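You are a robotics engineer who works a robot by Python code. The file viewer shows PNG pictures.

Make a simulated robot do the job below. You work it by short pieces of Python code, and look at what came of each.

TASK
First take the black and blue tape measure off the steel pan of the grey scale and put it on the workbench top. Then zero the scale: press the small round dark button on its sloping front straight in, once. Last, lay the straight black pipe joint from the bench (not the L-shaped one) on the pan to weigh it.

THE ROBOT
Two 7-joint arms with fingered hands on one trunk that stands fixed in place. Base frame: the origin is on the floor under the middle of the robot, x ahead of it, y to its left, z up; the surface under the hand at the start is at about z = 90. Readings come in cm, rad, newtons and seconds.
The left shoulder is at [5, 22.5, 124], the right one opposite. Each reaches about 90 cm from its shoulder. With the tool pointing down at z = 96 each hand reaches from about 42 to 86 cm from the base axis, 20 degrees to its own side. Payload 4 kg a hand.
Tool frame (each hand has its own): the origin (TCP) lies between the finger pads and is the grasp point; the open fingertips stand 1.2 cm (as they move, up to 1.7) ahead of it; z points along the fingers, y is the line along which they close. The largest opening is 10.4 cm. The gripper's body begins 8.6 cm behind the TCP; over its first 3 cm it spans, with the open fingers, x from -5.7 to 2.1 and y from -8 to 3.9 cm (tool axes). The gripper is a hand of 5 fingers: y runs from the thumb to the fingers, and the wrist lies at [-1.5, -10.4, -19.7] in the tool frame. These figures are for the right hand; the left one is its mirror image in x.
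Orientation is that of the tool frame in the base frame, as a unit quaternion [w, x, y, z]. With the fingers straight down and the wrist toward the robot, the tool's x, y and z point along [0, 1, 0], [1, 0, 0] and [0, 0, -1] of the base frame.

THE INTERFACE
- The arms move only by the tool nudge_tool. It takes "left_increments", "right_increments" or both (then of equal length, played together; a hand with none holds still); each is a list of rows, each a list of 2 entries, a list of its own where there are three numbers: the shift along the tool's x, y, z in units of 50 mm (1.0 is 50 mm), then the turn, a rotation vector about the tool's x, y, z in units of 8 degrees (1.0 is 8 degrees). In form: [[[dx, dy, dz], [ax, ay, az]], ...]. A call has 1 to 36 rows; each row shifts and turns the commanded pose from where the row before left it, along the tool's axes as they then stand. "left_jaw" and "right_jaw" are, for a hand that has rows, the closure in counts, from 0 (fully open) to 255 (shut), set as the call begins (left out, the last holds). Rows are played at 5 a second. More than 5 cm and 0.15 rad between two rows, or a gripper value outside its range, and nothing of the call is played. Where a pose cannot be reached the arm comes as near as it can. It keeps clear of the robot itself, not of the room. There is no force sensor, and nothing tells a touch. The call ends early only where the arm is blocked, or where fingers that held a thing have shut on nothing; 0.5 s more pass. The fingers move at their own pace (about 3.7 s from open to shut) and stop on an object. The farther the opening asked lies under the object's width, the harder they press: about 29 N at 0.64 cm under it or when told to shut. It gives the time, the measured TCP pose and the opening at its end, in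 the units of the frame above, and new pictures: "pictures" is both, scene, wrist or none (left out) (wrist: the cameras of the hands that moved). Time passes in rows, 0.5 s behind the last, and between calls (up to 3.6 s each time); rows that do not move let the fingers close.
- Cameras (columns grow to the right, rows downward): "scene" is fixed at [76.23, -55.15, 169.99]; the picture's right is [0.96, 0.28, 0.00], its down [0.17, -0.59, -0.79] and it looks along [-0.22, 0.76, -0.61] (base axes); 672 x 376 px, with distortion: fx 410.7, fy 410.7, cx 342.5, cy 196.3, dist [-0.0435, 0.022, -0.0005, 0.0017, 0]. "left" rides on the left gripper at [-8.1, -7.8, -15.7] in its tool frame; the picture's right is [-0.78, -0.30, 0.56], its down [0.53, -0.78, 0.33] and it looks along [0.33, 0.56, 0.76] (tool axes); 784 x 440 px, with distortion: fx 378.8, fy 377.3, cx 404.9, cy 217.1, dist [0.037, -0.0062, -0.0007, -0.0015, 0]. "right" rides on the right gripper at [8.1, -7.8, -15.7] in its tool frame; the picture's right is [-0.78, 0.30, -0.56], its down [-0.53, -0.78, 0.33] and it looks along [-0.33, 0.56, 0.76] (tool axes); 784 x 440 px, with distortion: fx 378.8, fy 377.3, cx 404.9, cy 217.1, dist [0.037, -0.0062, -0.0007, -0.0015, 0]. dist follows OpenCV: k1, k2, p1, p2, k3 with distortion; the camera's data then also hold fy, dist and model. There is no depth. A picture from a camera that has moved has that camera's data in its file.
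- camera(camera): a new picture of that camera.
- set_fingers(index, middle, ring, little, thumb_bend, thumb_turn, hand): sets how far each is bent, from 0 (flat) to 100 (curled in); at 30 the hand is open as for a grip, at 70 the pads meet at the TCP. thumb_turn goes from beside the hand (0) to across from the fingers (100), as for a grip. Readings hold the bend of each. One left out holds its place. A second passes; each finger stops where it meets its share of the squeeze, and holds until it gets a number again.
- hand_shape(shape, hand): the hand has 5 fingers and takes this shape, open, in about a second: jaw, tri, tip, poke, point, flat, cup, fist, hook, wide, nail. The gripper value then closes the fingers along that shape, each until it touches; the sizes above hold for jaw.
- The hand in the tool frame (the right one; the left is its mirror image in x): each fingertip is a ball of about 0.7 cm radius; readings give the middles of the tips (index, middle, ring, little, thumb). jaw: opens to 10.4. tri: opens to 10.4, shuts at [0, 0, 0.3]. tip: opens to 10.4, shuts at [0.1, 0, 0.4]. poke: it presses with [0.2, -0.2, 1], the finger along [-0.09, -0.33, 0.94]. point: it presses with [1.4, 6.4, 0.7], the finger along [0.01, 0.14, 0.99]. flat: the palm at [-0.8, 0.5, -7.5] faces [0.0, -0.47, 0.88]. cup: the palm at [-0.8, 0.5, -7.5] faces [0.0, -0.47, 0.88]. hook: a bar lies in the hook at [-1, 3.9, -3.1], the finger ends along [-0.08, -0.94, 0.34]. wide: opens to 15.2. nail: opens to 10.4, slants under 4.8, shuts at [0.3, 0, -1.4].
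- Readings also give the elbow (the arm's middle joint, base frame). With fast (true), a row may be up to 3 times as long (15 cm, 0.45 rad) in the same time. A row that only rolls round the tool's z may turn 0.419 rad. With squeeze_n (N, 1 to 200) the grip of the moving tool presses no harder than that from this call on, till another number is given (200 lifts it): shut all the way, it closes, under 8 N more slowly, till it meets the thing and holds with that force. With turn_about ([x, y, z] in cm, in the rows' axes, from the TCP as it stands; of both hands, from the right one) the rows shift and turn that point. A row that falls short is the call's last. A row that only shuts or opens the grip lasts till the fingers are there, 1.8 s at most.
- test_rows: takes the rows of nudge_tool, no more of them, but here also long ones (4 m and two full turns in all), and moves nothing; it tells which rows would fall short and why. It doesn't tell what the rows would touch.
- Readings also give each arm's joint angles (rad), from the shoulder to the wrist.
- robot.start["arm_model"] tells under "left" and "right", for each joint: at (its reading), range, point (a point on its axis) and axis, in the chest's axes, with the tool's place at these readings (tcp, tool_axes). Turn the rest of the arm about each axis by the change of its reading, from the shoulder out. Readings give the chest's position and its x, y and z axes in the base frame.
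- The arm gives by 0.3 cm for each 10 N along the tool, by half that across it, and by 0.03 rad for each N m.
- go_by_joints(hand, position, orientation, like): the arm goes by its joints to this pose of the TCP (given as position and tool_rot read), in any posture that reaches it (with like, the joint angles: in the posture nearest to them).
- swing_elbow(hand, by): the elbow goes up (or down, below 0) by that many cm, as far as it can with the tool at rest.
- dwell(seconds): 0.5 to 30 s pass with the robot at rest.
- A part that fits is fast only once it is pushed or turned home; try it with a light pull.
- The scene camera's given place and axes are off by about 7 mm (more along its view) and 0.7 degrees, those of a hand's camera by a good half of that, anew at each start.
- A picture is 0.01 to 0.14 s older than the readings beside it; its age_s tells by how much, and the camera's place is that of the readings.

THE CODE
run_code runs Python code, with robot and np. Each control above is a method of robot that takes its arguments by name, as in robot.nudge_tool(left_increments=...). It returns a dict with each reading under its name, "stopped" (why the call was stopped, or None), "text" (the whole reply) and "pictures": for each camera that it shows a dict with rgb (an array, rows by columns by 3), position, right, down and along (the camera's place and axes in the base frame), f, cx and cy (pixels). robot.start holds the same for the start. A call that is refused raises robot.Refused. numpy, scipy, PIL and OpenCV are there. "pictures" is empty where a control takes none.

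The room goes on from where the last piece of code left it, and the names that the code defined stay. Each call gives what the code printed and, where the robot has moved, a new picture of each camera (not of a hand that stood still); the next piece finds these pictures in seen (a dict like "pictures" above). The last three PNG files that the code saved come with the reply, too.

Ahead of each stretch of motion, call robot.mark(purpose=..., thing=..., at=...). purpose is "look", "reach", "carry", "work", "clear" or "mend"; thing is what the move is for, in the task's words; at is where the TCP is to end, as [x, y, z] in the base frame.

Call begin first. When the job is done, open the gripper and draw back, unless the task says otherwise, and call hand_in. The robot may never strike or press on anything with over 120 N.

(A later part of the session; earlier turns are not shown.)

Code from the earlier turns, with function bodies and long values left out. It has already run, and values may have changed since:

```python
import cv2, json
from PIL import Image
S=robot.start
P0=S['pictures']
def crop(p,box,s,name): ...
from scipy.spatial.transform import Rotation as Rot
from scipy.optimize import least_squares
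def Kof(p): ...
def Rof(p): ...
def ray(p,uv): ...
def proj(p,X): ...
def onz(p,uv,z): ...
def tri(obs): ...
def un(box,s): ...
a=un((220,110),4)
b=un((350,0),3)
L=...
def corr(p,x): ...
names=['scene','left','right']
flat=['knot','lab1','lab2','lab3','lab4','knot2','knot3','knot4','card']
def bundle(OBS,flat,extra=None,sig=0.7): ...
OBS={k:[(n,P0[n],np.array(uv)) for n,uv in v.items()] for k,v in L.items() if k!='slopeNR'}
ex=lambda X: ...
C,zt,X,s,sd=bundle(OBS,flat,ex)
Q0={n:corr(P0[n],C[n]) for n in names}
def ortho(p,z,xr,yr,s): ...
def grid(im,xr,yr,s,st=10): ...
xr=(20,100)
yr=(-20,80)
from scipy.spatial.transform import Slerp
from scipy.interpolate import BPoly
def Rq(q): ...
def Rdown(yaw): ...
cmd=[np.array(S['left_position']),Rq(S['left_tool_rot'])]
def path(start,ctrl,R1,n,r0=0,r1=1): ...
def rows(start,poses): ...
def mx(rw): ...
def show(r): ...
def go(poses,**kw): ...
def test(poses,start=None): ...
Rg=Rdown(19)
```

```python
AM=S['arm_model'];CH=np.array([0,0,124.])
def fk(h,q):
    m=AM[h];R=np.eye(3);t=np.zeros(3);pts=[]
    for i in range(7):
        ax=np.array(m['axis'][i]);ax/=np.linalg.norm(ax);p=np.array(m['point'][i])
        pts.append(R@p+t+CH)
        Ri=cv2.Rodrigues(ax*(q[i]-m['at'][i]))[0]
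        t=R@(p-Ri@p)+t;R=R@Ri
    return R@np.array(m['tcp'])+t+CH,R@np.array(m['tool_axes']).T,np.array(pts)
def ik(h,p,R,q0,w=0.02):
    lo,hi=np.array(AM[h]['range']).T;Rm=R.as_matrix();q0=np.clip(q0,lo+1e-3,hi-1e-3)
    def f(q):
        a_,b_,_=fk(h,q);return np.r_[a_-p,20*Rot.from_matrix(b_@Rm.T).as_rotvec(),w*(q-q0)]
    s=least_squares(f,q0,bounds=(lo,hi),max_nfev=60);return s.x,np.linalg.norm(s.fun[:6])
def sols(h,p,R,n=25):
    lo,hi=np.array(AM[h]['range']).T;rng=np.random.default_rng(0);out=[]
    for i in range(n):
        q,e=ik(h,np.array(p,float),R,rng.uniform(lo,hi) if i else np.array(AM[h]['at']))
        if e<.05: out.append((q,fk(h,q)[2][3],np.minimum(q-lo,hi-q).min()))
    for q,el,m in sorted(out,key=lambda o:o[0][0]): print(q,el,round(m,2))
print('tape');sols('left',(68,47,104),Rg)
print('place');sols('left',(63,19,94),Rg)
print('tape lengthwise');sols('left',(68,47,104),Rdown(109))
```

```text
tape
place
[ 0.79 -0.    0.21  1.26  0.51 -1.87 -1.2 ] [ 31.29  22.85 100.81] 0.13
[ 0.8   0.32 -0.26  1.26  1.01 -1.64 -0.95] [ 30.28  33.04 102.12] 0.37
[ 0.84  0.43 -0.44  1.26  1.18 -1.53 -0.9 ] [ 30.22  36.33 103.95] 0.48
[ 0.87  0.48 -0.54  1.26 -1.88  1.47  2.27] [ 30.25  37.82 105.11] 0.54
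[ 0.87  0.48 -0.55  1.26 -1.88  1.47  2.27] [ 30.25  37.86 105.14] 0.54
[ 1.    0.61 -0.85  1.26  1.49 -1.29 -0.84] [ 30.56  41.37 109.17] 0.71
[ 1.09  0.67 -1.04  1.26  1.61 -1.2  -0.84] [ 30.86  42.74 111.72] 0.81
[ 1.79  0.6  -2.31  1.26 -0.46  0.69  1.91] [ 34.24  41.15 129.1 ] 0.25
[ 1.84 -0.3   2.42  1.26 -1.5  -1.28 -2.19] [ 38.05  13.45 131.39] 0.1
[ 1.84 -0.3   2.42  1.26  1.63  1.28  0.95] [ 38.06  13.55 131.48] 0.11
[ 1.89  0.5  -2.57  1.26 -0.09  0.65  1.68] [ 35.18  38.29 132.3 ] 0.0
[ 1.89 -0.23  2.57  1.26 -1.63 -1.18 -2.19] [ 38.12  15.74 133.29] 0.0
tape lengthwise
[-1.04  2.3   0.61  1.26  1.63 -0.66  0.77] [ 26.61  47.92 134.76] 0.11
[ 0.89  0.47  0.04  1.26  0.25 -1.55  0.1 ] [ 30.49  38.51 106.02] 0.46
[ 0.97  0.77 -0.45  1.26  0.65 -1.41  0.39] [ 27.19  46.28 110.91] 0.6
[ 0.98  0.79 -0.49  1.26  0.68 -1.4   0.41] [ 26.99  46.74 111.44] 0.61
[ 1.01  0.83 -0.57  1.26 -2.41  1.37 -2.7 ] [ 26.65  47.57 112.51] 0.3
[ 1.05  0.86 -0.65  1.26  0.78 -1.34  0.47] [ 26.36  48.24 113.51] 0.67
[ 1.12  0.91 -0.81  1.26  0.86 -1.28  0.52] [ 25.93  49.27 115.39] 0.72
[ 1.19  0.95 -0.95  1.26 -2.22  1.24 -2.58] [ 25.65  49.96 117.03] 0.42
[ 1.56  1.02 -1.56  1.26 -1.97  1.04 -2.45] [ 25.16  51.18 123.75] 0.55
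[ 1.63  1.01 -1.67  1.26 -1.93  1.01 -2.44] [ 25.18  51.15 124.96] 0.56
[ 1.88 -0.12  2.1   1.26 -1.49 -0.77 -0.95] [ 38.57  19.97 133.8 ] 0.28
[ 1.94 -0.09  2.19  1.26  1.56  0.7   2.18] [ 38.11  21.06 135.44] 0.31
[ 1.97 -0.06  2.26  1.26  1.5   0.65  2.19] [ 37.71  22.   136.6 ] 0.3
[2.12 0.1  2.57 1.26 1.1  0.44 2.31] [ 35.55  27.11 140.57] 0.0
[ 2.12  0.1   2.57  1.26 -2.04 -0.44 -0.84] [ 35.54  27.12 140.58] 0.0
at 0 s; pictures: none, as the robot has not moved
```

```python
def Rt(yaw,tilt): return Rdown(yaw)*Rot.from_euler('y',tilt,degrees=True)
Rg=Rt(19,22);print(Rg.as_matrix())
print('pre');sols('left',(64,45.6,114),Rg,20)
print('tape');sols('left',(68,47,104),Rg,20)
print('place');sols('left',(63,19,94),Rg,15)
print('joint');sols('left',(42.5,3.8,92),Rdown(18),15)
```

```text
[[ 0.88  0.33  0.35]
 [ 0.3  -0.95  0.12]
 [ 0.37  0.   -0.93]]
pre
[-1.03  2.1   0.95  1.14 -0.7   1.05  1.62] [ 21.92  51.91 132.82] 0.12
[-0.93  2.14  0.76  1.14  2.58 -1.01 -1.58] [ 22.01  51.2  134.78] 0.22
[-0.9   2.16  0.69  1.14  2.63 -1.   -1.61] [ 22.09  50.88 135.49] 0.23
[-0.74  2.57 -0.13  1.14 -2.66 -0.99 -2.14] [ 26.19  41.79 144.2 ] 0.0
[ 1.09  0.7  -0.07  1.14 -2.01  1.79  1.78] [ 29.69  44.98 113.3 ] 0.22
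[ 1.13  0.85 -0.35  1.14  1.38 -1.64 -1.31] [ 27.17  48.34 115.66] 0.37
[ 1.14  0.86 -0.36  1.14 -1.75  1.63  1.83] [ 27.06  48.49 115.81] 0.38
[ 1.37  1.04 -0.93  1.14 -1.38  1.39  1.83] [ 23.97  51.87 121.4 ] 0.62
[ 1.79  1.1  -1.64  1.14 -1.02  1.18  1.75] [ 22.29  52.77 127.72] 0.82
[1.85 0.01 1.74 1.14 1.95 1.76 0.72] [ 38.73  24.71 133.28] 0.25
[ 2.09  0.1   2.15  1.14 -1.6  -1.49 -2.47] [ 35.67  27.68 140.18] 0.42
[ 2.13  0.13  2.23  1.14 -1.69 -1.44 -2.47] [ 34.82  28.7  141.36] 0.33
[ 2.23  0.99 -2.43  1.14 -0.53  1.    1.54] [ 22.07  50.96 135.3 ] 0.13
[ 2.28  0.95 -2.55  1.14 -0.42  0.98  1.48] [ 22.26  50.26 136.67] 0.01
[ 2.29  0.3   2.57  1.14 -2.07 -1.21 -2.4 ] [ 31.11  33.78 144.5 ] 0.0
tape
[-1.15  2.32  0.53  0.9  -0.1   0.93  1.2 ] [ 28.21  47.38 132.44] 0.0
[-1.08  2.52  0.04  0.9   0.49  0.97  0.94] [ 31.    42.85 135.77] 0.05
[ 1.04  0.53  0.15  0.9  -2.3   1.7   1.5 ] [ 31.85  40.56 110.5 ] 0.31
[ 1.05  0.71 -0.24  0.9  -1.92  1.54  1.6 ] [ 29.22  44.99 112.31] 0.47
[ 1.07  0.76 -0.36  0.9   1.33 -1.49 -1.53] [ 28.56  46.12 113.22] 0.52
[ 1.1   0.8  -0.49  0.9   1.43 -1.44 -1.52] [ 28.01  47.06 114.19] 0.57
[ 1.31  0.94 -1.07  0.9  -1.29  1.23  1.61] [ 26.48  49.79 119.22] 0.77
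[ 1.51  0.98 -1.5   0.9   2.13 -1.11 -1.59] [ 26.18  50.41 122.91] 0.73
[ 1.83  0.19  2.16  0.9  -1.45 -1.43 -2.46] [ 38.25  30.65 131.56] 0.41
[ 1.83  0.93 -2.17  0.9  -0.52  0.97  1.38] [ 26.84  49.52 128.66] 0.4
[1.84 0.19 2.18 0.9  1.67 1.42 0.68] [ 38.12  30.88 131.87] 0.38
[ 1.91  0.25  2.35  0.9  -1.66 -1.32 -2.46] [ 37.15  32.55 133.71] 0.21
[ 1.98  0.83 -2.57  0.9  -0.15  0.93  1.22] [ 28.03  47.67 132.07] 0.0
[ 1.98  0.33  2.57  0.9  -1.89 -1.21 -2.43] [ 35.71  35.02 135.38] 0.0
place
[ 0.62  0.4  -0.3   1.6   0.87 -1.39 -0.99] [25.36 35.53 98.61] 0.62
[ 0.72  0.59 -0.57  1.59 -2.1   1.21  2.28] [ 25.81  41.02 102.71] 0.72
[ 0.82  0.69 -0.77  1.59 -2.    1.08  2.36] [ 26.32  43.79 106.09] 0.65
[ 1.2   0.85 -1.37  1.6   1.37 -0.77 -0.66] [ 28.15  47.43 115.54] 0.92
[ 1.97  0.59 -2.57  1.59 -0.58  0.14  1.9 ] [ 32.93  41.17 134.03] 0.0
[ 1.97 -0.38  2.57  1.59 -1.18 -1.03 -2.76] [ 35.98  10.64 135.33] 0.0
[ 1.97 -0.38  2.57  1.59 -1.18 -1.03 -2.76] [ 35.98  10.64 135.33] 0.0
joint
[ 0.3   0.09 -0.33  2.05 -2.44  1.79  2.55] [17.14 24.99 91.21] 0.21
[ 0.39  0.3  -0.5   2.05  0.86 -1.62 -0.41] [19.54 31.9  93.51] 0.38
[ 0.44  0.37 -0.57  2.05  0.91 -1.56 -0.36] [20.54 34.23 94.85] 0.45
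[ 0.73  0.64 -0.97  2.05 -2.06  1.22  3.  ] [ 25.28  42.18 103.25] 0.0
[ 1.45  0.75 -1.82  2.05 -1.9   0.68 -3.  ] [ 31.74  44.85 120.23] 0.0
[ 1.45  0.75 -1.82  2.05 -1.9   0.68 -3.  ] [ 31.74  44.85 120.23] 0.0
[ 1.78  0.62 -2.23  2.05 -1.89  0.39 -2.81] [ 34.    41.53 129.06] 0.19
[ 1.96  0.48 -2.45  2.05  1.09 -0.19  0.62] [ 34.92  37.46 134.49] 0.11
at 0 s; pictures: none, as the robot has not moved
```

```python
q0=np.array(S['left_joint angles'])
ex_=np.array([np.cos(np.radians(20)),np.sin(np.radians(20)),0]);ey_=np.array([-ex_[1],ex_[0],0])
print('display front u',ex_@[76.9,59,0],'v',ey_@[76.9,59,0],'tape u,v',ex_@[68.2,47.2,0],ey_@[68.2,47.2,0])
pre=np.array([68.2,47.2,104.3])-Rg.apply([0,0,12]);print(pre)
for seed in [[1.37,1.04,-.93,1.14,1.76,-1.39,-1.31],[1.13,.85,-.35,1.14,1.38,-1.64,-1.31],[1.7,1.1,-1.5,1.14,2.05,-1.2,-1.35]]:
    q1,e=ik('left',pre,Rg,np.array(seed));print(q1,e)
    for t in np.linspace(0,1,11):
        p,R,pts=fk('left',q0+(q1-q0)*t);print('  ',p,'z',R[:,2],'el',pts[3],'wr',pts[5],'u',round(p@ex_,1),round(pts[5]@ex_,1))
```

```text
display front u 92.44155099465081 v 29.14051560462467 tape u,v 80.23038750257052 21.027717926284275
[ 63.95  45.74 115.43]
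[ 1.4   1.03 -0.93  1.12  1.76 -1.42 -1.3 ] 1.958617604611077e-06
   [ 45.53  40.12 123.25] z [-0.  0. -1.] el [  8.02  55.04 136.7 ] wr [ 35.32  37.49 142.97] u 56.5 46.0
   [ 45.18  44.8  123.11] z [-0.02 -0.01 -1.  ] el [  6.37  56.12 133.82] wr [ 35.3   43.11 143.11] u 57.8 47.9
   [ 44.99  48.59 122.08] z [-0.04 -0.03 -1.  ] el [  5.63  56.9  130.7 ] wr [ 35.36  48.24 142.26] u 58.9 49.7
   [ 45.28  51.35 120.37] z [-0.05 -0.04 -1.  ] el [  5.82  57.37 127.58] wr [ 35.82  52.58 140.6 ] u 60.1 51.6
   [ 46.25  53.03 118.3 ] z [-0.05 -0.05 -1.  ] el [  6.91  57.5  124.68] wr [ 36.93  55.93 138.42] u 61.6 53.8
   [ 47.98  53.65 116.21] z [-0.04 -0.04 -1.  ] el [  8.81  57.31 122.24] wr [ 38.8   58.14 136.11] u 63.4 56.3
   [ 50.42  53.29 114.45] z [-0.   -0.02 -1.  ] el [ 11.38  56.79 120.44] wr [ 41.41  59.17 134.06] u 65.6 59.1
   [ 53.44  52.11 113.31] z [ 0.06  0.01 -1.  ] el [ 14.44  55.95 119.44] wr [ 44.59  59.08 132.63] u 68.0 62.1
   [ 56.85  50.31 113.01] z [ 0.14  0.05 -0.99] el [ 17.76  54.82 119.34] wr [ 48.09  58.   132.09] u 70.6 65.0
   [ 60.43  48.1  113.68] z [ 0.24  0.09 -0.97] el [ 21.12  53.4  120.17] wr [ 51.62  56.12 132.62] u 73.2 67.7
   [ 63.95  45.74 115.43] z [ 0.35  0.12 -0.93] el [ 24.27  51.71 121.94] wr [ 54.88  53.66 134.27] u 75.7 69.9
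[ 1.17  0.85 -0.35  1.12  1.38 -1.66 -1.31] 2.034755538024278e-06
   [ 45.53  40.12 123.25] z [-0.  0. -1.] el [  8.02  55.04 136.7 ] wr [ 35.32  37.49 142.97] u 56.5 46.0
   [ 45.42  45.18 124.05] z [ 0.    0.01 -1.  ] el [  6.57  56.27 133.27] wr [ 34.99  43.   143.71] u 58.1 47.6
   [ 45.25  49.54 123.73] z [ 0.    0.01 -1.  ] el [  6.04  57.09 129.61] wr [ 34.72  48.15 143.41] u 59.5 49.1
   [ 45.4   52.96 122.48] z [ 0.    0.02 -1.  ] el [  6.46  57.47 125.95] wr [ 34.84  52.65 142.2 ] u 60.8 50.7
   [ 46.14  55.28 120.6 ] z [ 0.    0.02 -1.  ] el [  7.79  57.42 122.53] wr [ 35.63  56.27 140.32] u 62.3 52.7
   [ 47.64  56.43 118.45] z [ 0.01  0.03 -1.  ] el [  9.96  56.92 119.55] wr [ 37.25  58.83 138.11] u 64.1 55.1
   [ 49.94  56.37 116.43] z [ 0.04  0.05 -1.  ] el [ 12.84  55.99 117.2 ] wr [ 39.73  60.21 135.95] u 66.2 57.9
   [ 52.94  55.17 114.87] z [ 0.09  0.07 -0.99] el [ 16.25  54.63 115.64] wr [ 42.99  60.35 134.22] u 68.6 61.0
   [ 56.45  52.9  114.08] z [ 0.16  0.1  -0.98] el [ 19.99  52.87 114.96] wr [ 46.8   59.25 133.23] u 71.1 64.2
   [ 60.22  49.7  114.23] z [ 0.25  0.12 -0.96] el [ 23.84  50.74 115.24] wr [ 50.87  56.98 133.21] u 73.6 67.3
   [ 63.95  45.74 115.43] z [ 0.35  0.12 -0.93] el [ 27.57  48.24 116.45] wr [ 54.88  53.66 134.27] u 75.7 69.9
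[ 1.73  1.09 -1.5   1.12  2.05 -1.25 -1.36] 2.363459400102731e-06
   [ 45.53  40.12 123.25] z [-0.  0. -1.] el [  8.02  55.04 136.7 ] wr [ 35.32  37.49 142.97] u 56.5 46.0
   [ 44.86  44.69 122.3 ] z [-0.05 -0.03 -1.  ] el [  6.08  56.09 133.97] wr [ 35.4   43.48 142.54] u 57.4 48.1
   [ 44.54  48.07 120.54] z [-0.08 -0.07 -0.99] el [  5.17  56.87 130.93] wr [ 35.6   48.8  141.03] u 58.3 50.1
   [ 44.9   50.21 118.25] z [-0.09 -0.11 -0.99] el [  5.33  57.34 127.9 ] wr [ 36.29  53.09 138.69] u 59.4 52.3
   [ 46.09  51.15 115.81] z [-0.1  -0.13 -0.99] el [  6.5   57.51 125.19] wr [ 37.73  56.13 135.95] u 60.8 54.7
   [ 48.09  51.05 113.61] z [-0.08 -0.13 -0.99] el [  8.53  57.37 123.09] wr [ 39.97  57.86 133.3 ] u 62.6 57.3
   [ 50.76  50.16 111.98] z [-0.04 -0.11 -0.99] el [ 11.21  56.93 121.82] wr [ 42.87  58.35 131.23] u 64.9 60.2
   [ 53.91  48.82 111.17] z [ 0.03 -0.07 -1.  ] el [ 14.26  56.22 121.54] wr [ 46.15  57.85 130.11] u 67.4 63.2
   [ 57.29  47.39 111.38] z [ 0.11 -0.02 -0.99] el [ 17.39  55.25 122.33] wr [ 49.47  56.66 130.17] u 70.0 65.9
   [ 60.71  46.25 112.75] z [ 0.22  0.05 -0.97] el [ 20.29  54.05 124.17] wr [ 52.49  55.15 131.55] u 72.9 68.2
   [ 63.95  45.74 115.43] z [ 0.35  0.12 -0.93] el [ 22.66  52.64 126.97] wr [ 54.88  53.66 134.27] u 75.7 69.9
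at 0 s; pictures: none, as the robot has not moved
```

```python
def quat(R):
    x,y,z,w=R.as_quat();return [float(w),float(x),float(y),float(z)]
robot.mark(purpose='reach',thing='black and blue tape measure',at=[68.2,47.2,104.3])
r=robot.go_by_joints(hand='left',position=pre.tolist(),orientation=quat(Rg),like=[1.4,1.03,-.93,1.12,1.76,-1.42,-1.3])
cmd[:]=[pre.copy(),Rg];show(r);print(r['text'])
```

```text
stopped None t 3.5 pos [63.94, 45.79, 115.55] cmd [ 63.95  45.74 115.43] rot err deg [-0.11 -0.11 -0.26]
w 10.35 bend [30.0, 30.0, 30.0, 30.0, 30.0, 97.0] tips [[-0.61, 5.78, 0.29], [1.03, 5.96, 0.38], [2.82, 6.05, 0.04], [4.38, 5.68, -1.88], [0.0, -5.92, 0.19]]
q [1.365, 1.018, -0.855, 1.122, 1.719, -1.445, -1.304] elbow [24.3, 51.58, 121.18]
clock: 3.5
left_position: [63.94, 45.79, 115.55]
left_tool_rot: [-0.03, 0.968, 0.16, 0.189]
left_width: 10.35
left_shape: jaw
left_bend: [30.0, 30.0, 30.0, 30.0, 30.0, 97.0]
left_fingertips: [[-0.61, 5.78, 0.29], [1.03, 5.96, 0.38], [2.82, 6.05, 0.04], [4.38, 5.68, -1.88], [0.0, -5.92, 0.19]]
left_joint angles: [1.365, 1.018, -0.855, 1.122, 1.719, -1.445, -1.304]
left_elbow: [24.3, 51.58, 121.18]
right_position: [52.78, -0.04, 126.61]
right_tool_rot: [0.0, 0.556, 0.831, 0.0]
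right_width: 10.39
right_shape: jaw
right_bend: [30.0, 30.0, 30.0, 30.0, 30.0, 97.0]
right_fingertips: [[0.55, 5.8, 0.31], [-1.13, 5.94, 0.42], [-2.71, 5.9, 0.04], [-4.28, 5.68, -1.87], [0.01, -5.88, 0.19]]
right_joint angles: [1.731, 0.372, -1.098, 1.7, 1.267, -1.682, 0.866]
right_elbow: [37.58, -33.63, 130.43]
chest position: [0.02, 0.01, 123.91]
chest axes: [[1.0, 0.0, 0.0], [0.0, 1.0, 0.0], [0.0, 0.0, 1.0]]
at 4 s; pictures: scene, left
```

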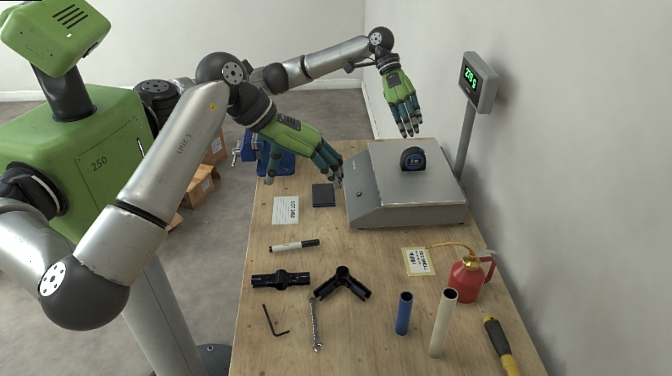

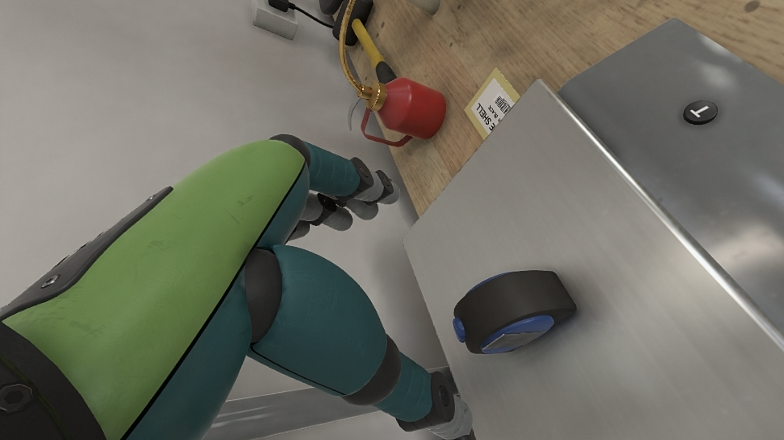

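```python
P1=dict(seen);print({a_:b_ for a_,b_ in P1['left'].items() if a_!='rgb'})
crop(P1['left'],(430,240,600,380),7,'a.png')
crop(P1['left'],(390,0,784,260),4,'b.png')
Q1=corr(P1['left'],C['left'])
for k in X: print(k,proj(Q1,X[k]))
```

```text
{'position': array([ 48.76,  48.77, 126.94]), 'right': array([-0.58,  0.11, -0.81]), 'down': array([ 0.34,  0.93, -0.11]), 'along': array([ 0.74, -0.34, -0.58]), 'f': 378.8, 'cx': 404.9, 'cy': 217.1, 'fy': 377.3, 'dist': array([ 0.04, -0.01, -0.  , -0.  ,  0.  ]), 'model': 'radial', 'age_s': 0.067}
button [[695.9  115.14]]
panNR [[536.77  83.16]]
knot [[748.33   8.82]]
lab1 [[532.6 115.3]]
lab2 [[494.47 158.79]]
lab3 [[464.4  112.11]]
lab4 [[495.54  69.95]]
panNL [[978.06 567.35]]
panFR [[402.64 241.15]]
knot2 [[543.93 165.25]]
knot3 [[ 663.6  -289.99]]
knot4 [[450.76  47.48]]
ring [[ 622.7  -171.23]]
bluetop [[405.31 -55.03]]
pad1 [[1335.65   89.36]]
pad2 [[1118.66  209.11]]
pad3 [[874.83  71.6 ]]
pad4 [[1038.71  -46.99]]
card [[ 998.02 -164.53]]
tapebtn [[454.9  329.52]]
hex [[ 620.77 -249.21]]
at 4 s; pictures: a.png, b.png
```

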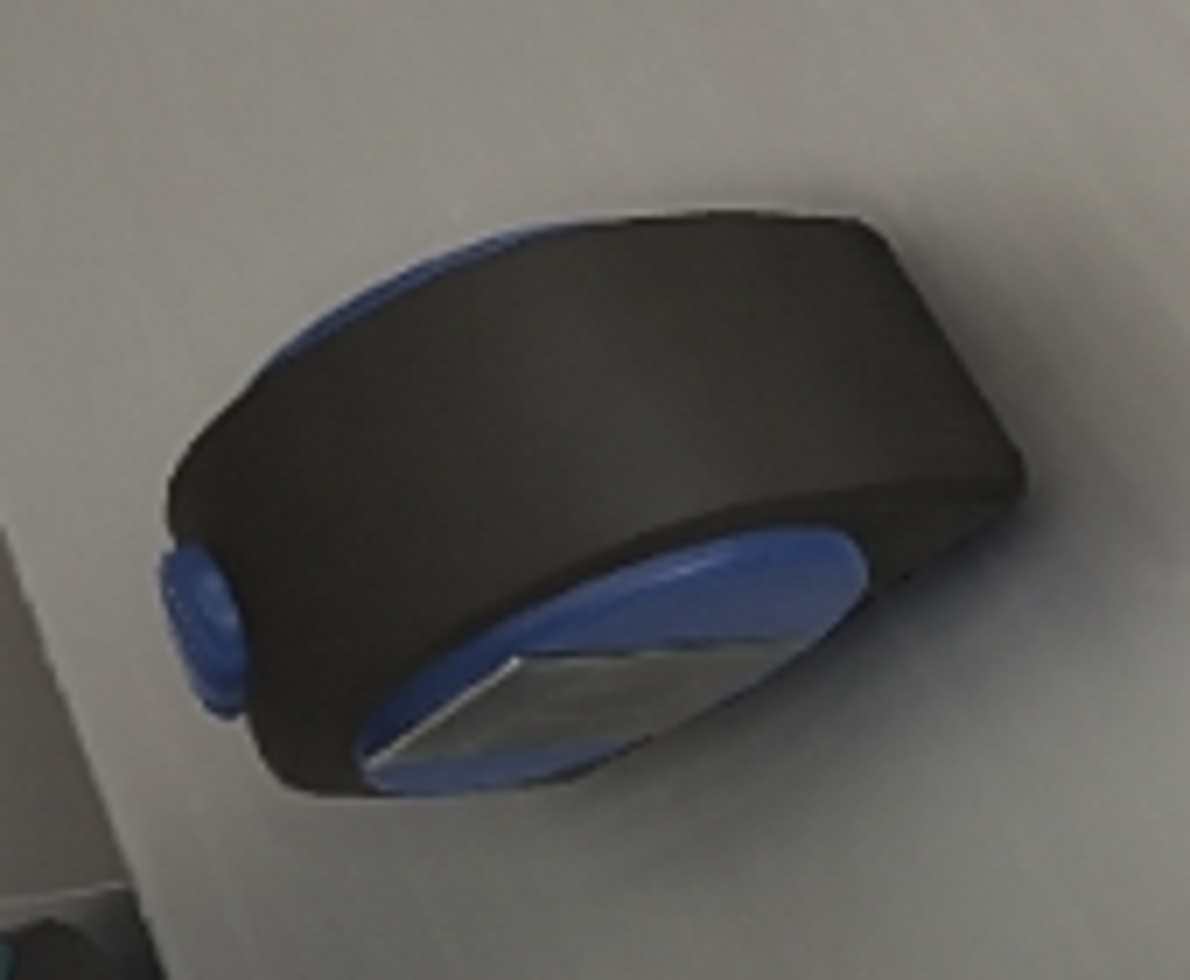

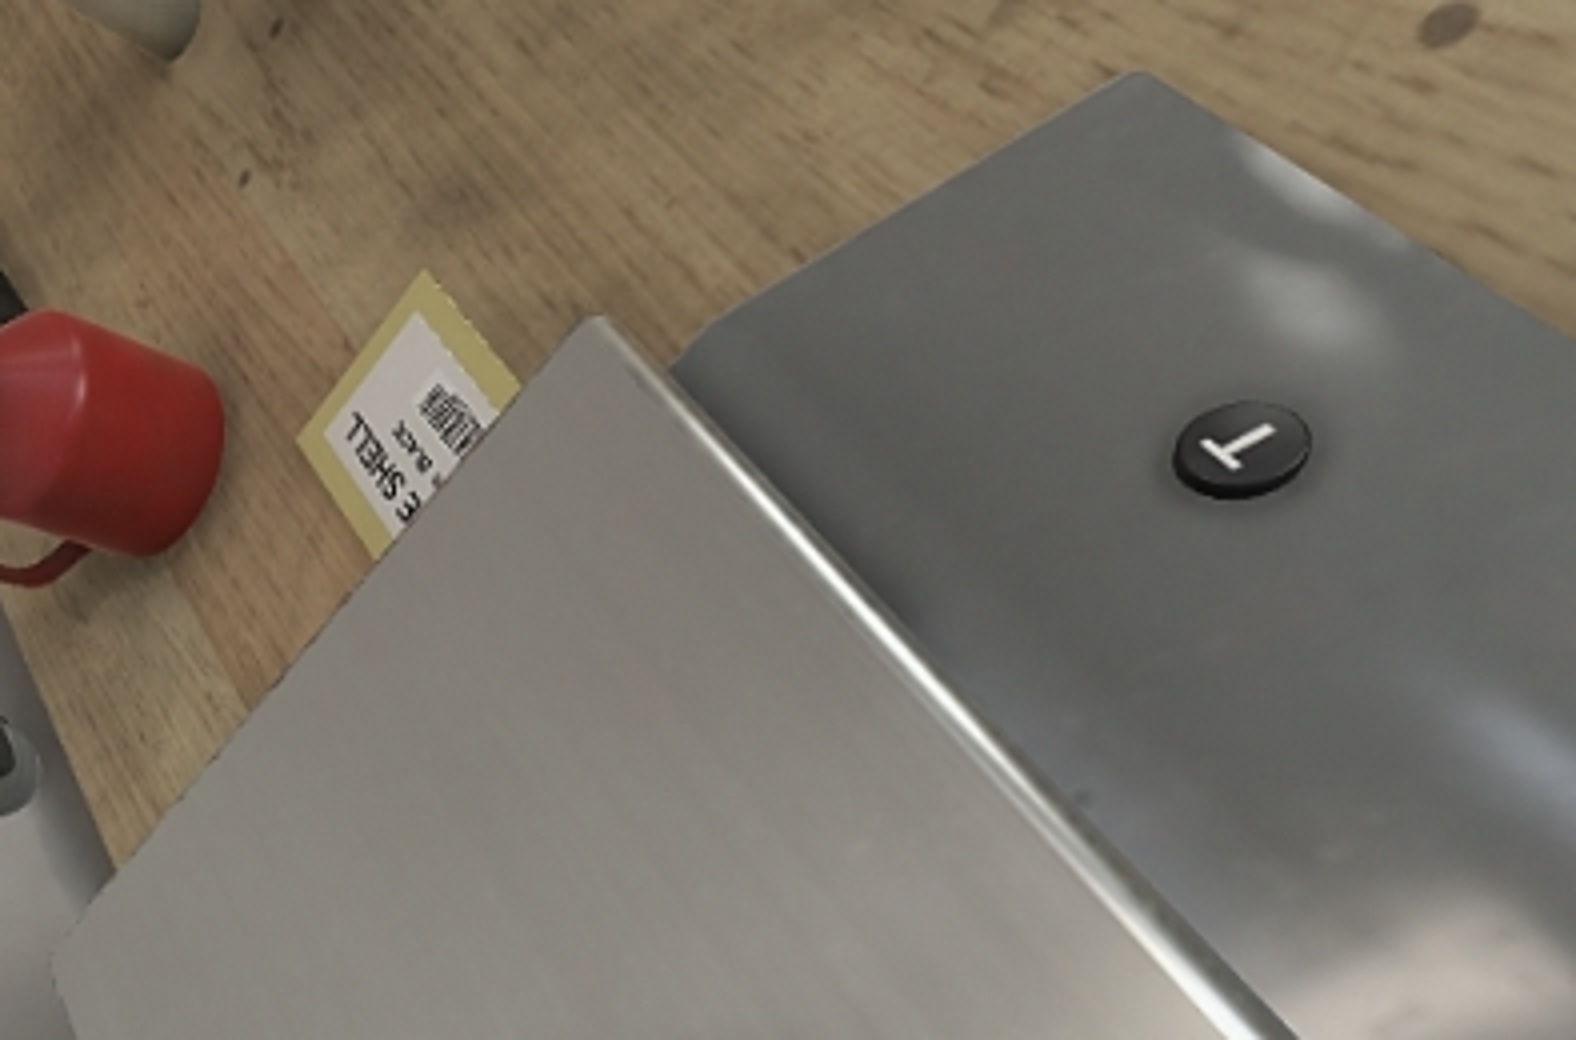

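```python
d=un((390,0),4);e_=un((430,240),7);bb=un((410,95),9);aa=un((390,135),16)
for k,uv in {'button':d(1243,443),'knot':d(1449,25),'knot4':d(243,178),'lab4':d(424,268),'lab3':d(296,440),'panNR':d(595,322),'panFR':d(55,960),'tapebtn':e_(200,625)}.items():
    OBS[k].append(('left',P1['left'],np.array(uv)))
OBS['knot5']=[('scene',P0['scene'],np.array(a(782,874))),('left',P1['left'],np.array(d(276,28)))];flat.append('knot5')
OBS['tapeNL']=[('left',P0['left'],np.array(bb(484,735))),('left',P1['left'],np.array(e_(1025,480)))]
OBS['tapeNR']=[('left',P0['left'],np.array(bb(675,622))),('left',P1['left'],np.array(e_(875,222)))]
for k in ['pad1','pad2','pad3','pad4']: OBS.pop(k,None)
C,zt,X,s,sd=bundle(OBS,flat,ex)
print(C,zt,sd[:22],s.cost,len(s.fun))
for k in X: print(k,X[k])
Q0={n:corr(P0[n],C[n]) for n in names};Q1=corr(P1['left'],C['left'])
zp=X['panNR'][2]
for uv in [aa(185,580),aa(570,565)]: print(onz(Q0['scene'],uv,zp))
```

```text
{'scene': array([ 0.12, -0.09,  0.86, -0.67,  0.08,  0.12]), 'left': array([-0.15,  0.17,  0.6 , -0.01,  0.18, -0.37]), 'right': array([ 0.2 ,  0.19, -0.33, -0.42, -0.23,  0.11])} 90.46297097955426 [0.36 0.37 0.56 0.21 0.18 0.22 0.18 0.12 0.21 0.16 0.12 0.2  0.22 0.23 0.24 0.23 0.2  0.19 0.36 0.07 0.07 0.34] 14.426419592905628 138
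button [54.6  35.61 96.89]
panNR [ 62.7   28.45 100.48]
knot [50.63 26.74 90.45]
lab1 [69.42 24.1  90.46]
lab2 [75.89 26.51 90.46]
lab3 [79.31 17.24 90.47]
lab4 [72.85 14.81 90.47]
panNL [ 51.87  57.68 100.5 ]
panFR [ 83.78  36.04 100.44]
knot2 [69.61 30.57 90.46]
knot3 [46.58 -6.71 90.46]
knot4 [79.57  5.3  90.47]
ring [52.51  1.1  90.75]
bluetop [ 73.86  -0.7  102.3 ]
card [39.49 25.41 90.47]
tapebtn [ 69.74  47.5  107.16]
hex [50.22 -8.06 90.54]
knot5 [76.78  0.52 90.46]
tapeNL [ 64.1   47.04 101.26]
tapeNR [ 64.98  44.26 101.29]
[ 64.94  45.16 100.48]
[ 71.66  47.62 100.48]
at 4 s; pictures: none, as the robot has not moved
```

```python
G=np.array([67.7,46.85,104.2])
ps=path(cmd,[G-Rg.apply([0,0,5]),G],Rg,8);print(mx(rows(cmd,ps)));test(ps)
robot.mark(purpose='reach',thing='black and blue tape measure',at=G.tolist())
r=go(ps,left_jaw=85)
```

```text
(np.float64(2.183287162127808), np.float64(0.0))
every row is in reach
left fingertips at the last pose, as now bent (base frame): [[69.2, 41.2, 103.7], [70.7, 41.6, 104.2], [72.1, 42.0, 105.3], [72.7, 42.5, 107.6], [65.9, 52.4, 104.0]]
stopped None t 5.4 pos [67.86, 46.88, 104.05] cmd [ 67.7   46.85 104.2 ] rot err deg [-0.26 -0.14 -0.06]
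w 7.06 bend [43.0, 43.0, 43.0, 43.0, 43.0, 99.0] tips [[-0.51, 4.23, 0.43], [1.06, 4.18, 0.4], [2.7, 4.23, -0.03], [4.26, 4.42, -1.27], [0.0, -4.23, 0.3]]
q [1.225, 0.92, -0.883, 0.92, 1.731, -1.288, -1.511] elbow [26.59, 49.41, 117.55]
at 5 s; pictures: scene, left
```

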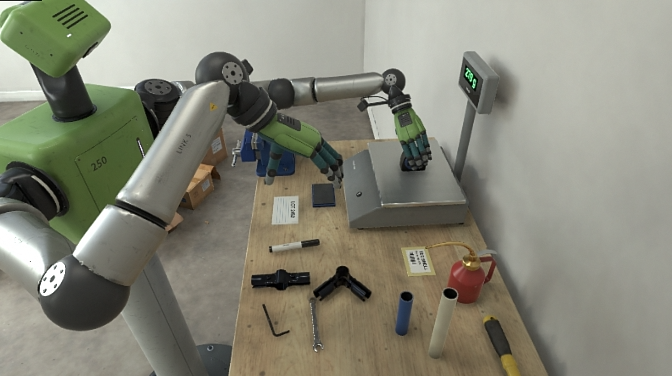

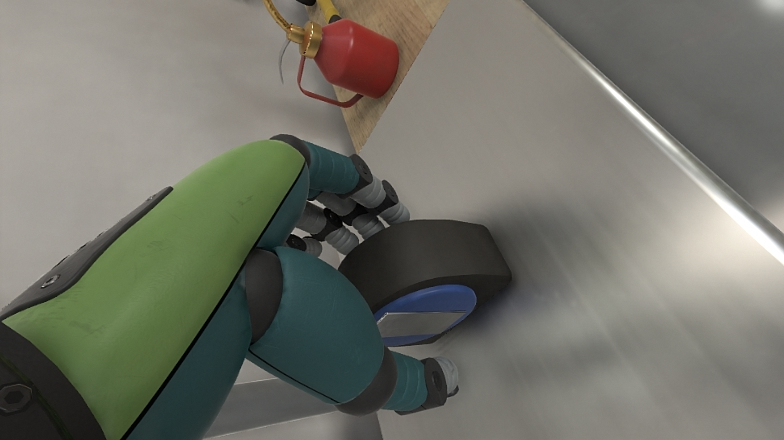

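```python
P2=dict(seen);Q2=corr(P2['left'],C['left'])
crop(P2['left'],(320,180,540,420),5,'a.png')
for k in ['tapeNL','tapeNR','panFR']: print(k,proj(Q2,X[k]))
cl=tri([(Q1,e_(520,657)),(Q2,(387,313))]);print(cl)
tl=lambda Xw,r:Rq(r['left_tool_rot']).inv().apply(np.array(Xw)-r['left_position'])
print(tl(cl[0],r),tl(X['tapeNL'],r),tl(X['tapeNR'],r))
print(tri([(Q1,e_(1025,480)),(Q2,(512,277))]),tri([(Q1,e_(875,222)),(Q2,(486,226))]))
```

```text
tapeNL [[508.42 273.11]]
tapeNR [[482.85 221.8 ]]
panFR [[328.   205.18]]
(array([ 66.34,  48.27, 106.51]), [0.08, 0.08])
[ 0.01 -1.79 -2.66] [-4.29 -1.39  1.26] [-4.35  1.53  1.22]
(array([ 64.76,  47.  , 100.15]), [0.05, 0.05]) (array([ 65.62,  44.12, 100.29]), [0.05, 0.05])
at 5 s; pictures: a.png
```

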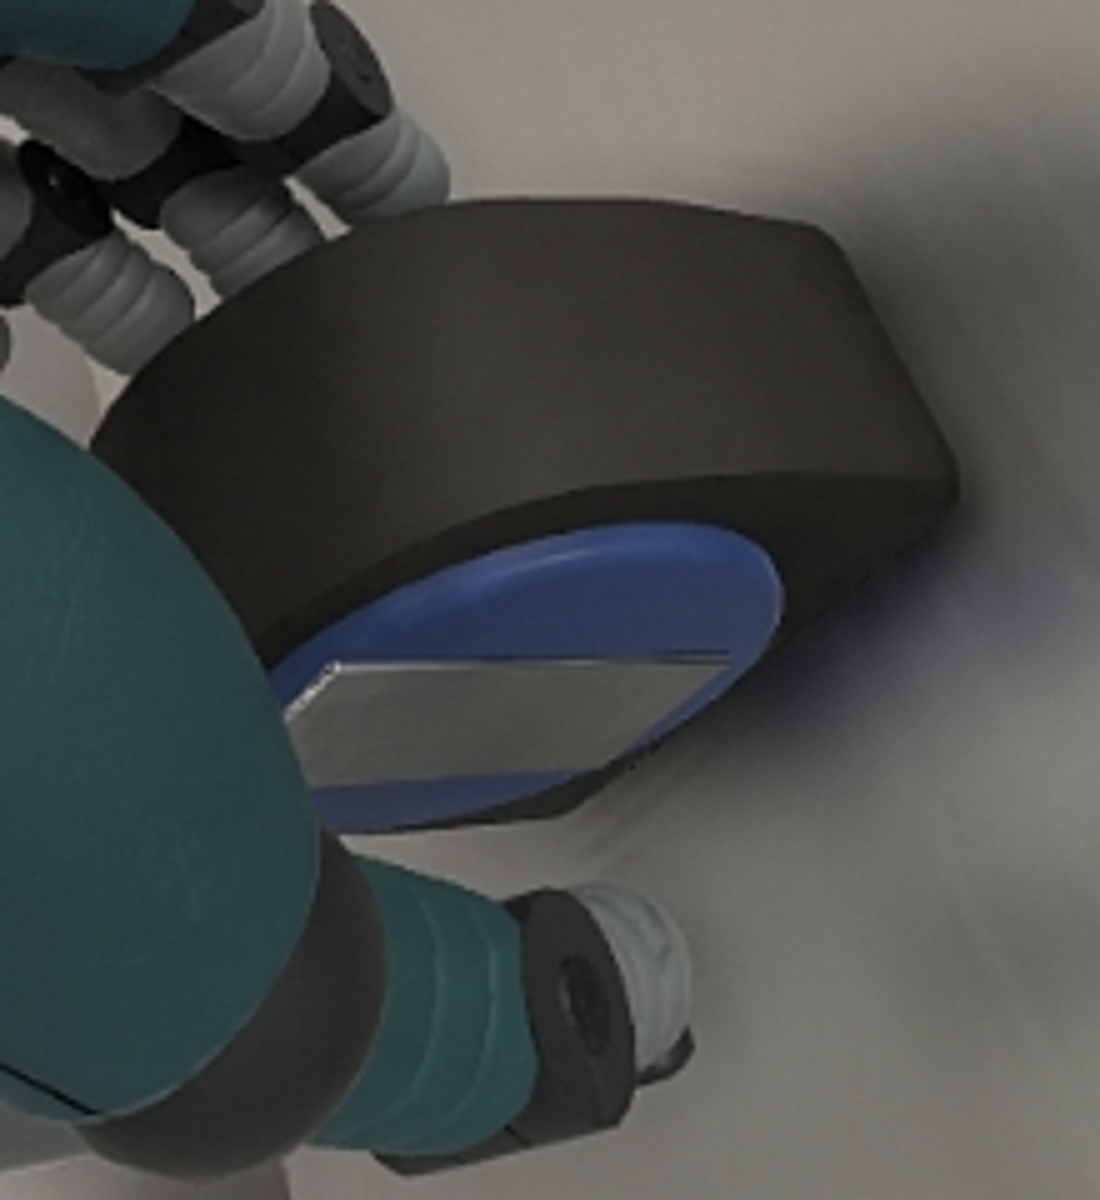

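```python
hold=lambda n:[(cmd[0].copy(),cmd[1])]*n
r=go(hold(1),left_jaw=255)
```

```text
stopped None t 8.0 pos [67.85, 46.88, 104.09] cmd [ 67.7   46.85 104.2 ] rot err deg [-0.02 -0.1  -0.12]
w 2.19 bend [60.0, 61.0, 62.0, 65.0, 58.0, 100.0] tips [[-0.63, 1.86, 0.46], [1.11, 1.86, 0.35], [2.76, 1.81, 0.02], [4.2, 1.61, -1.22], [-0.11, -2.09, 0.23]]
q [1.225, 0.92, -0.883, 0.922, 1.73, -1.288, -1.51] elbow [26.54, 49.3, 117.53]
at 8 s; pictures: scene, left
```

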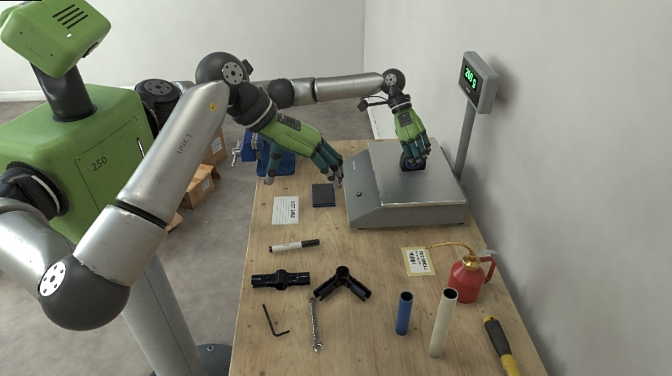

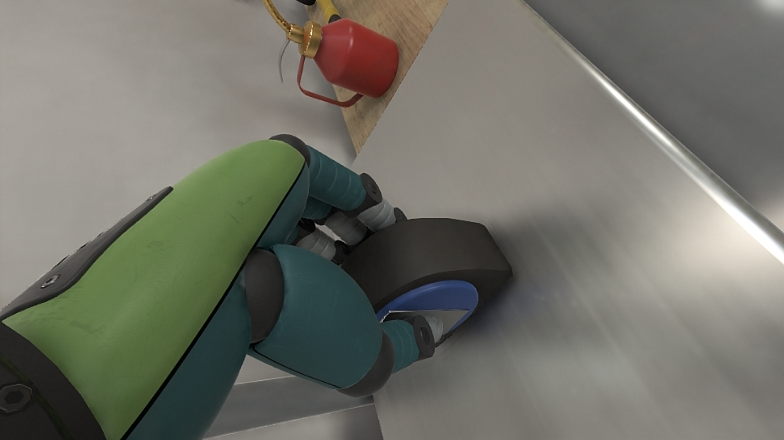

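```python
P3=dict(seen)
crop(P3['left'],(320,180,540,420),5,'a.png')
D=np.array([62.5,18.8,G[2]-10.0])
ps=path(cmd,[G+[0,0,9],(66,36,110),(62.5,18.8,118),D+[0,0,12],D+[0,0,2.0]],Rg,18)
print(np.array([p for p,_ in ps]),mx(rows(cmd,ps)));test(ps)
q=np.array(r['left_joint angles'])
for p,R in ps+[(D,Rg)]:
    q,e=ik('left',p,R,q)
print(q,fk('left',q)[2],'cam',D+Rg.apply([-8.1,-7.8,-15.7]))
```

```text
[[ 67.7   46.84 104.58]
 [ 67.68  46.71 105.67]
 [ 67.58  46.11 107.26]
 [ 67.32  44.59 108.88]
 [ 66.92  42.24 110.12]
 [ 66.41  39.37 110.99]
 [ 65.82  36.16 111.58]
 [ 65.19  32.75 111.87]
 [ 64.53  29.23 111.77]
 [ 63.87  25.79 111.1 ]
 [ 63.28  22.73 109.55]
 [ 62.86  20.58 107.1 ]
 [ 62.63  19.46 104.28]
 [ 62.54  19.   101.64]
 [ 62.51  18.84  99.39]
 [ 62.5   18.8   97.68]
 [ 62.5   18.8   96.58]
 [ 62.5   18.8   96.2 ]] (np.float64(3.576244687114023), np.float64(0.0))
every row is in reach
left fingertips at the last pose, as now bent (base frame): [[62.7, 16.8, 95.6], [64.2, 17.4, 96.2], [65.5, 17.9, 97.3], [66.3, 18.5, 98.9], [61.8, 20.8, 95.9]]
[ 1.02  0.81 -1.09  1.62  1.27 -0.91 -0.68] [[  5.    15.5  124.  ]
 [  5.    22.5  124.  ]
 [ 11.16  30.11 120.21]
 [ 27.1   46.65 111.46]
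 [ 36.37  41.22 111.48]
 [ 53.43  26.72 113.05]
 [ 56.06  24.13 108.98]] cam [ 47.3   21.82 105.72]
at 8 s; pictures: scene, a.png
```

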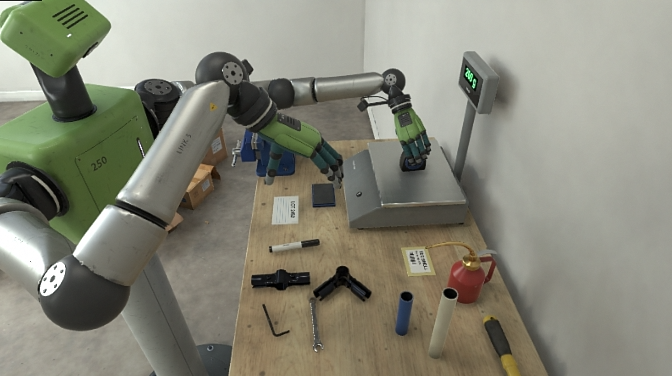

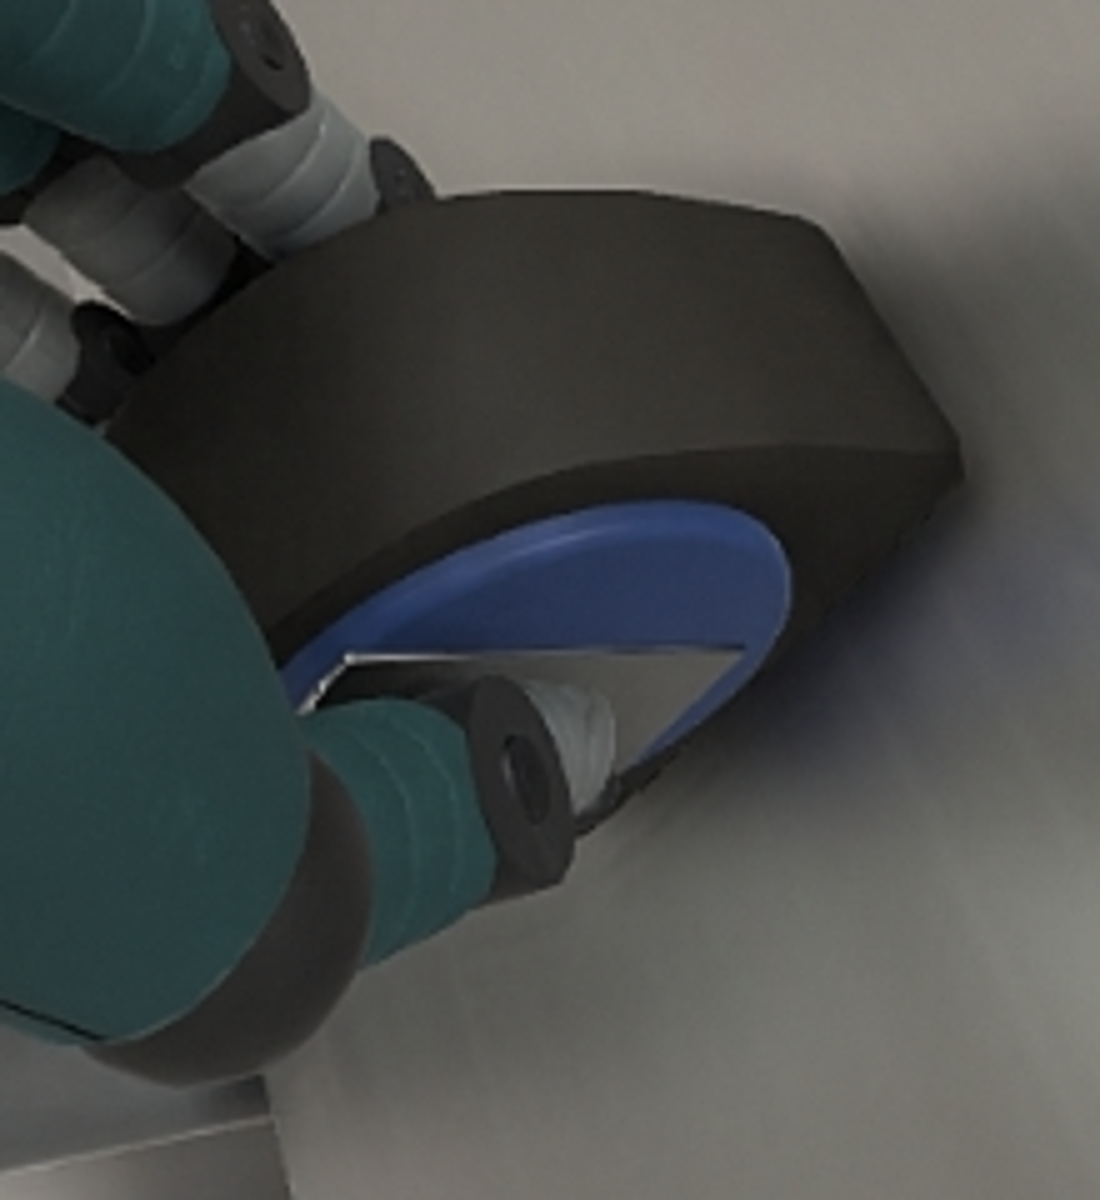

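```python
robot.mark(purpose='carry',thing='black and blue tape measure',at=D.tolist())
r=go(ps)
```

```text
stopped None t 12.1 pos [62.59, 18.75, 96.3] cmd [62.5 18.8 96.2] rot err deg [ 0.   -0.21 -0.13]
w 2.18 bend [61.0, 61.0, 63.0, 65.0, 58.0, 100.0] tips [[-0.63, 1.86, 0.46], [1.01, 1.84, 0.39], [2.76, 1.72, -0.03], [4.2, 1.61, -1.22], [-0.1, -2.21, 0.31]]
q [1.051, 0.819, -1.089, 1.635, 1.283, -0.935, -0.672] elbow [27.48, 46.74, 112.36]
at 12 s; pictures: scene, left
```

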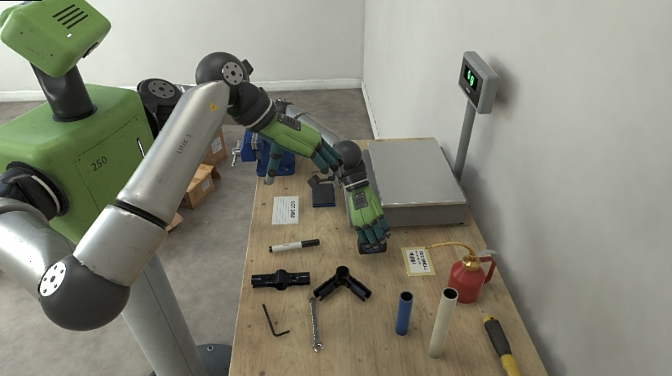

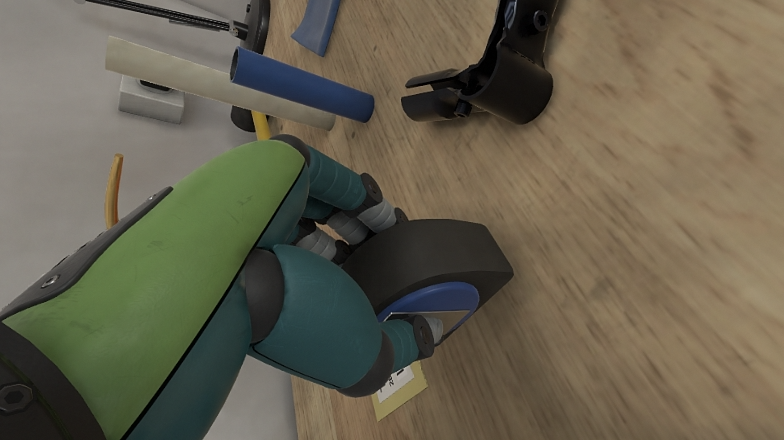

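```python
P4=dict(seen)
crop(P4['left'],(350,350,450,440),9,'a.png')
crop(P4['left'],(220,0,440,140),5,'b.png')
crop(P4['scene'],(440,40,510,120),10,'c.png')
Q4=corr(P4['left'],C['left'])
for k in ['lab1','lab2','knot4','knot5','bluetop','knot2']: print(k,proj(Q4,X[k]))
```

```text
lab1 [[426.08 387.28]]
lab2 [[377.06 422.12]]
knot4 [[341.14 187.98]]
knot5 [[351.32 134.3 ]]
bluetop [[231.95  64.5 ]]
knot2 [[437.68 506.27]]
at 12 s; pictures: a.png, b.png, c.png
```

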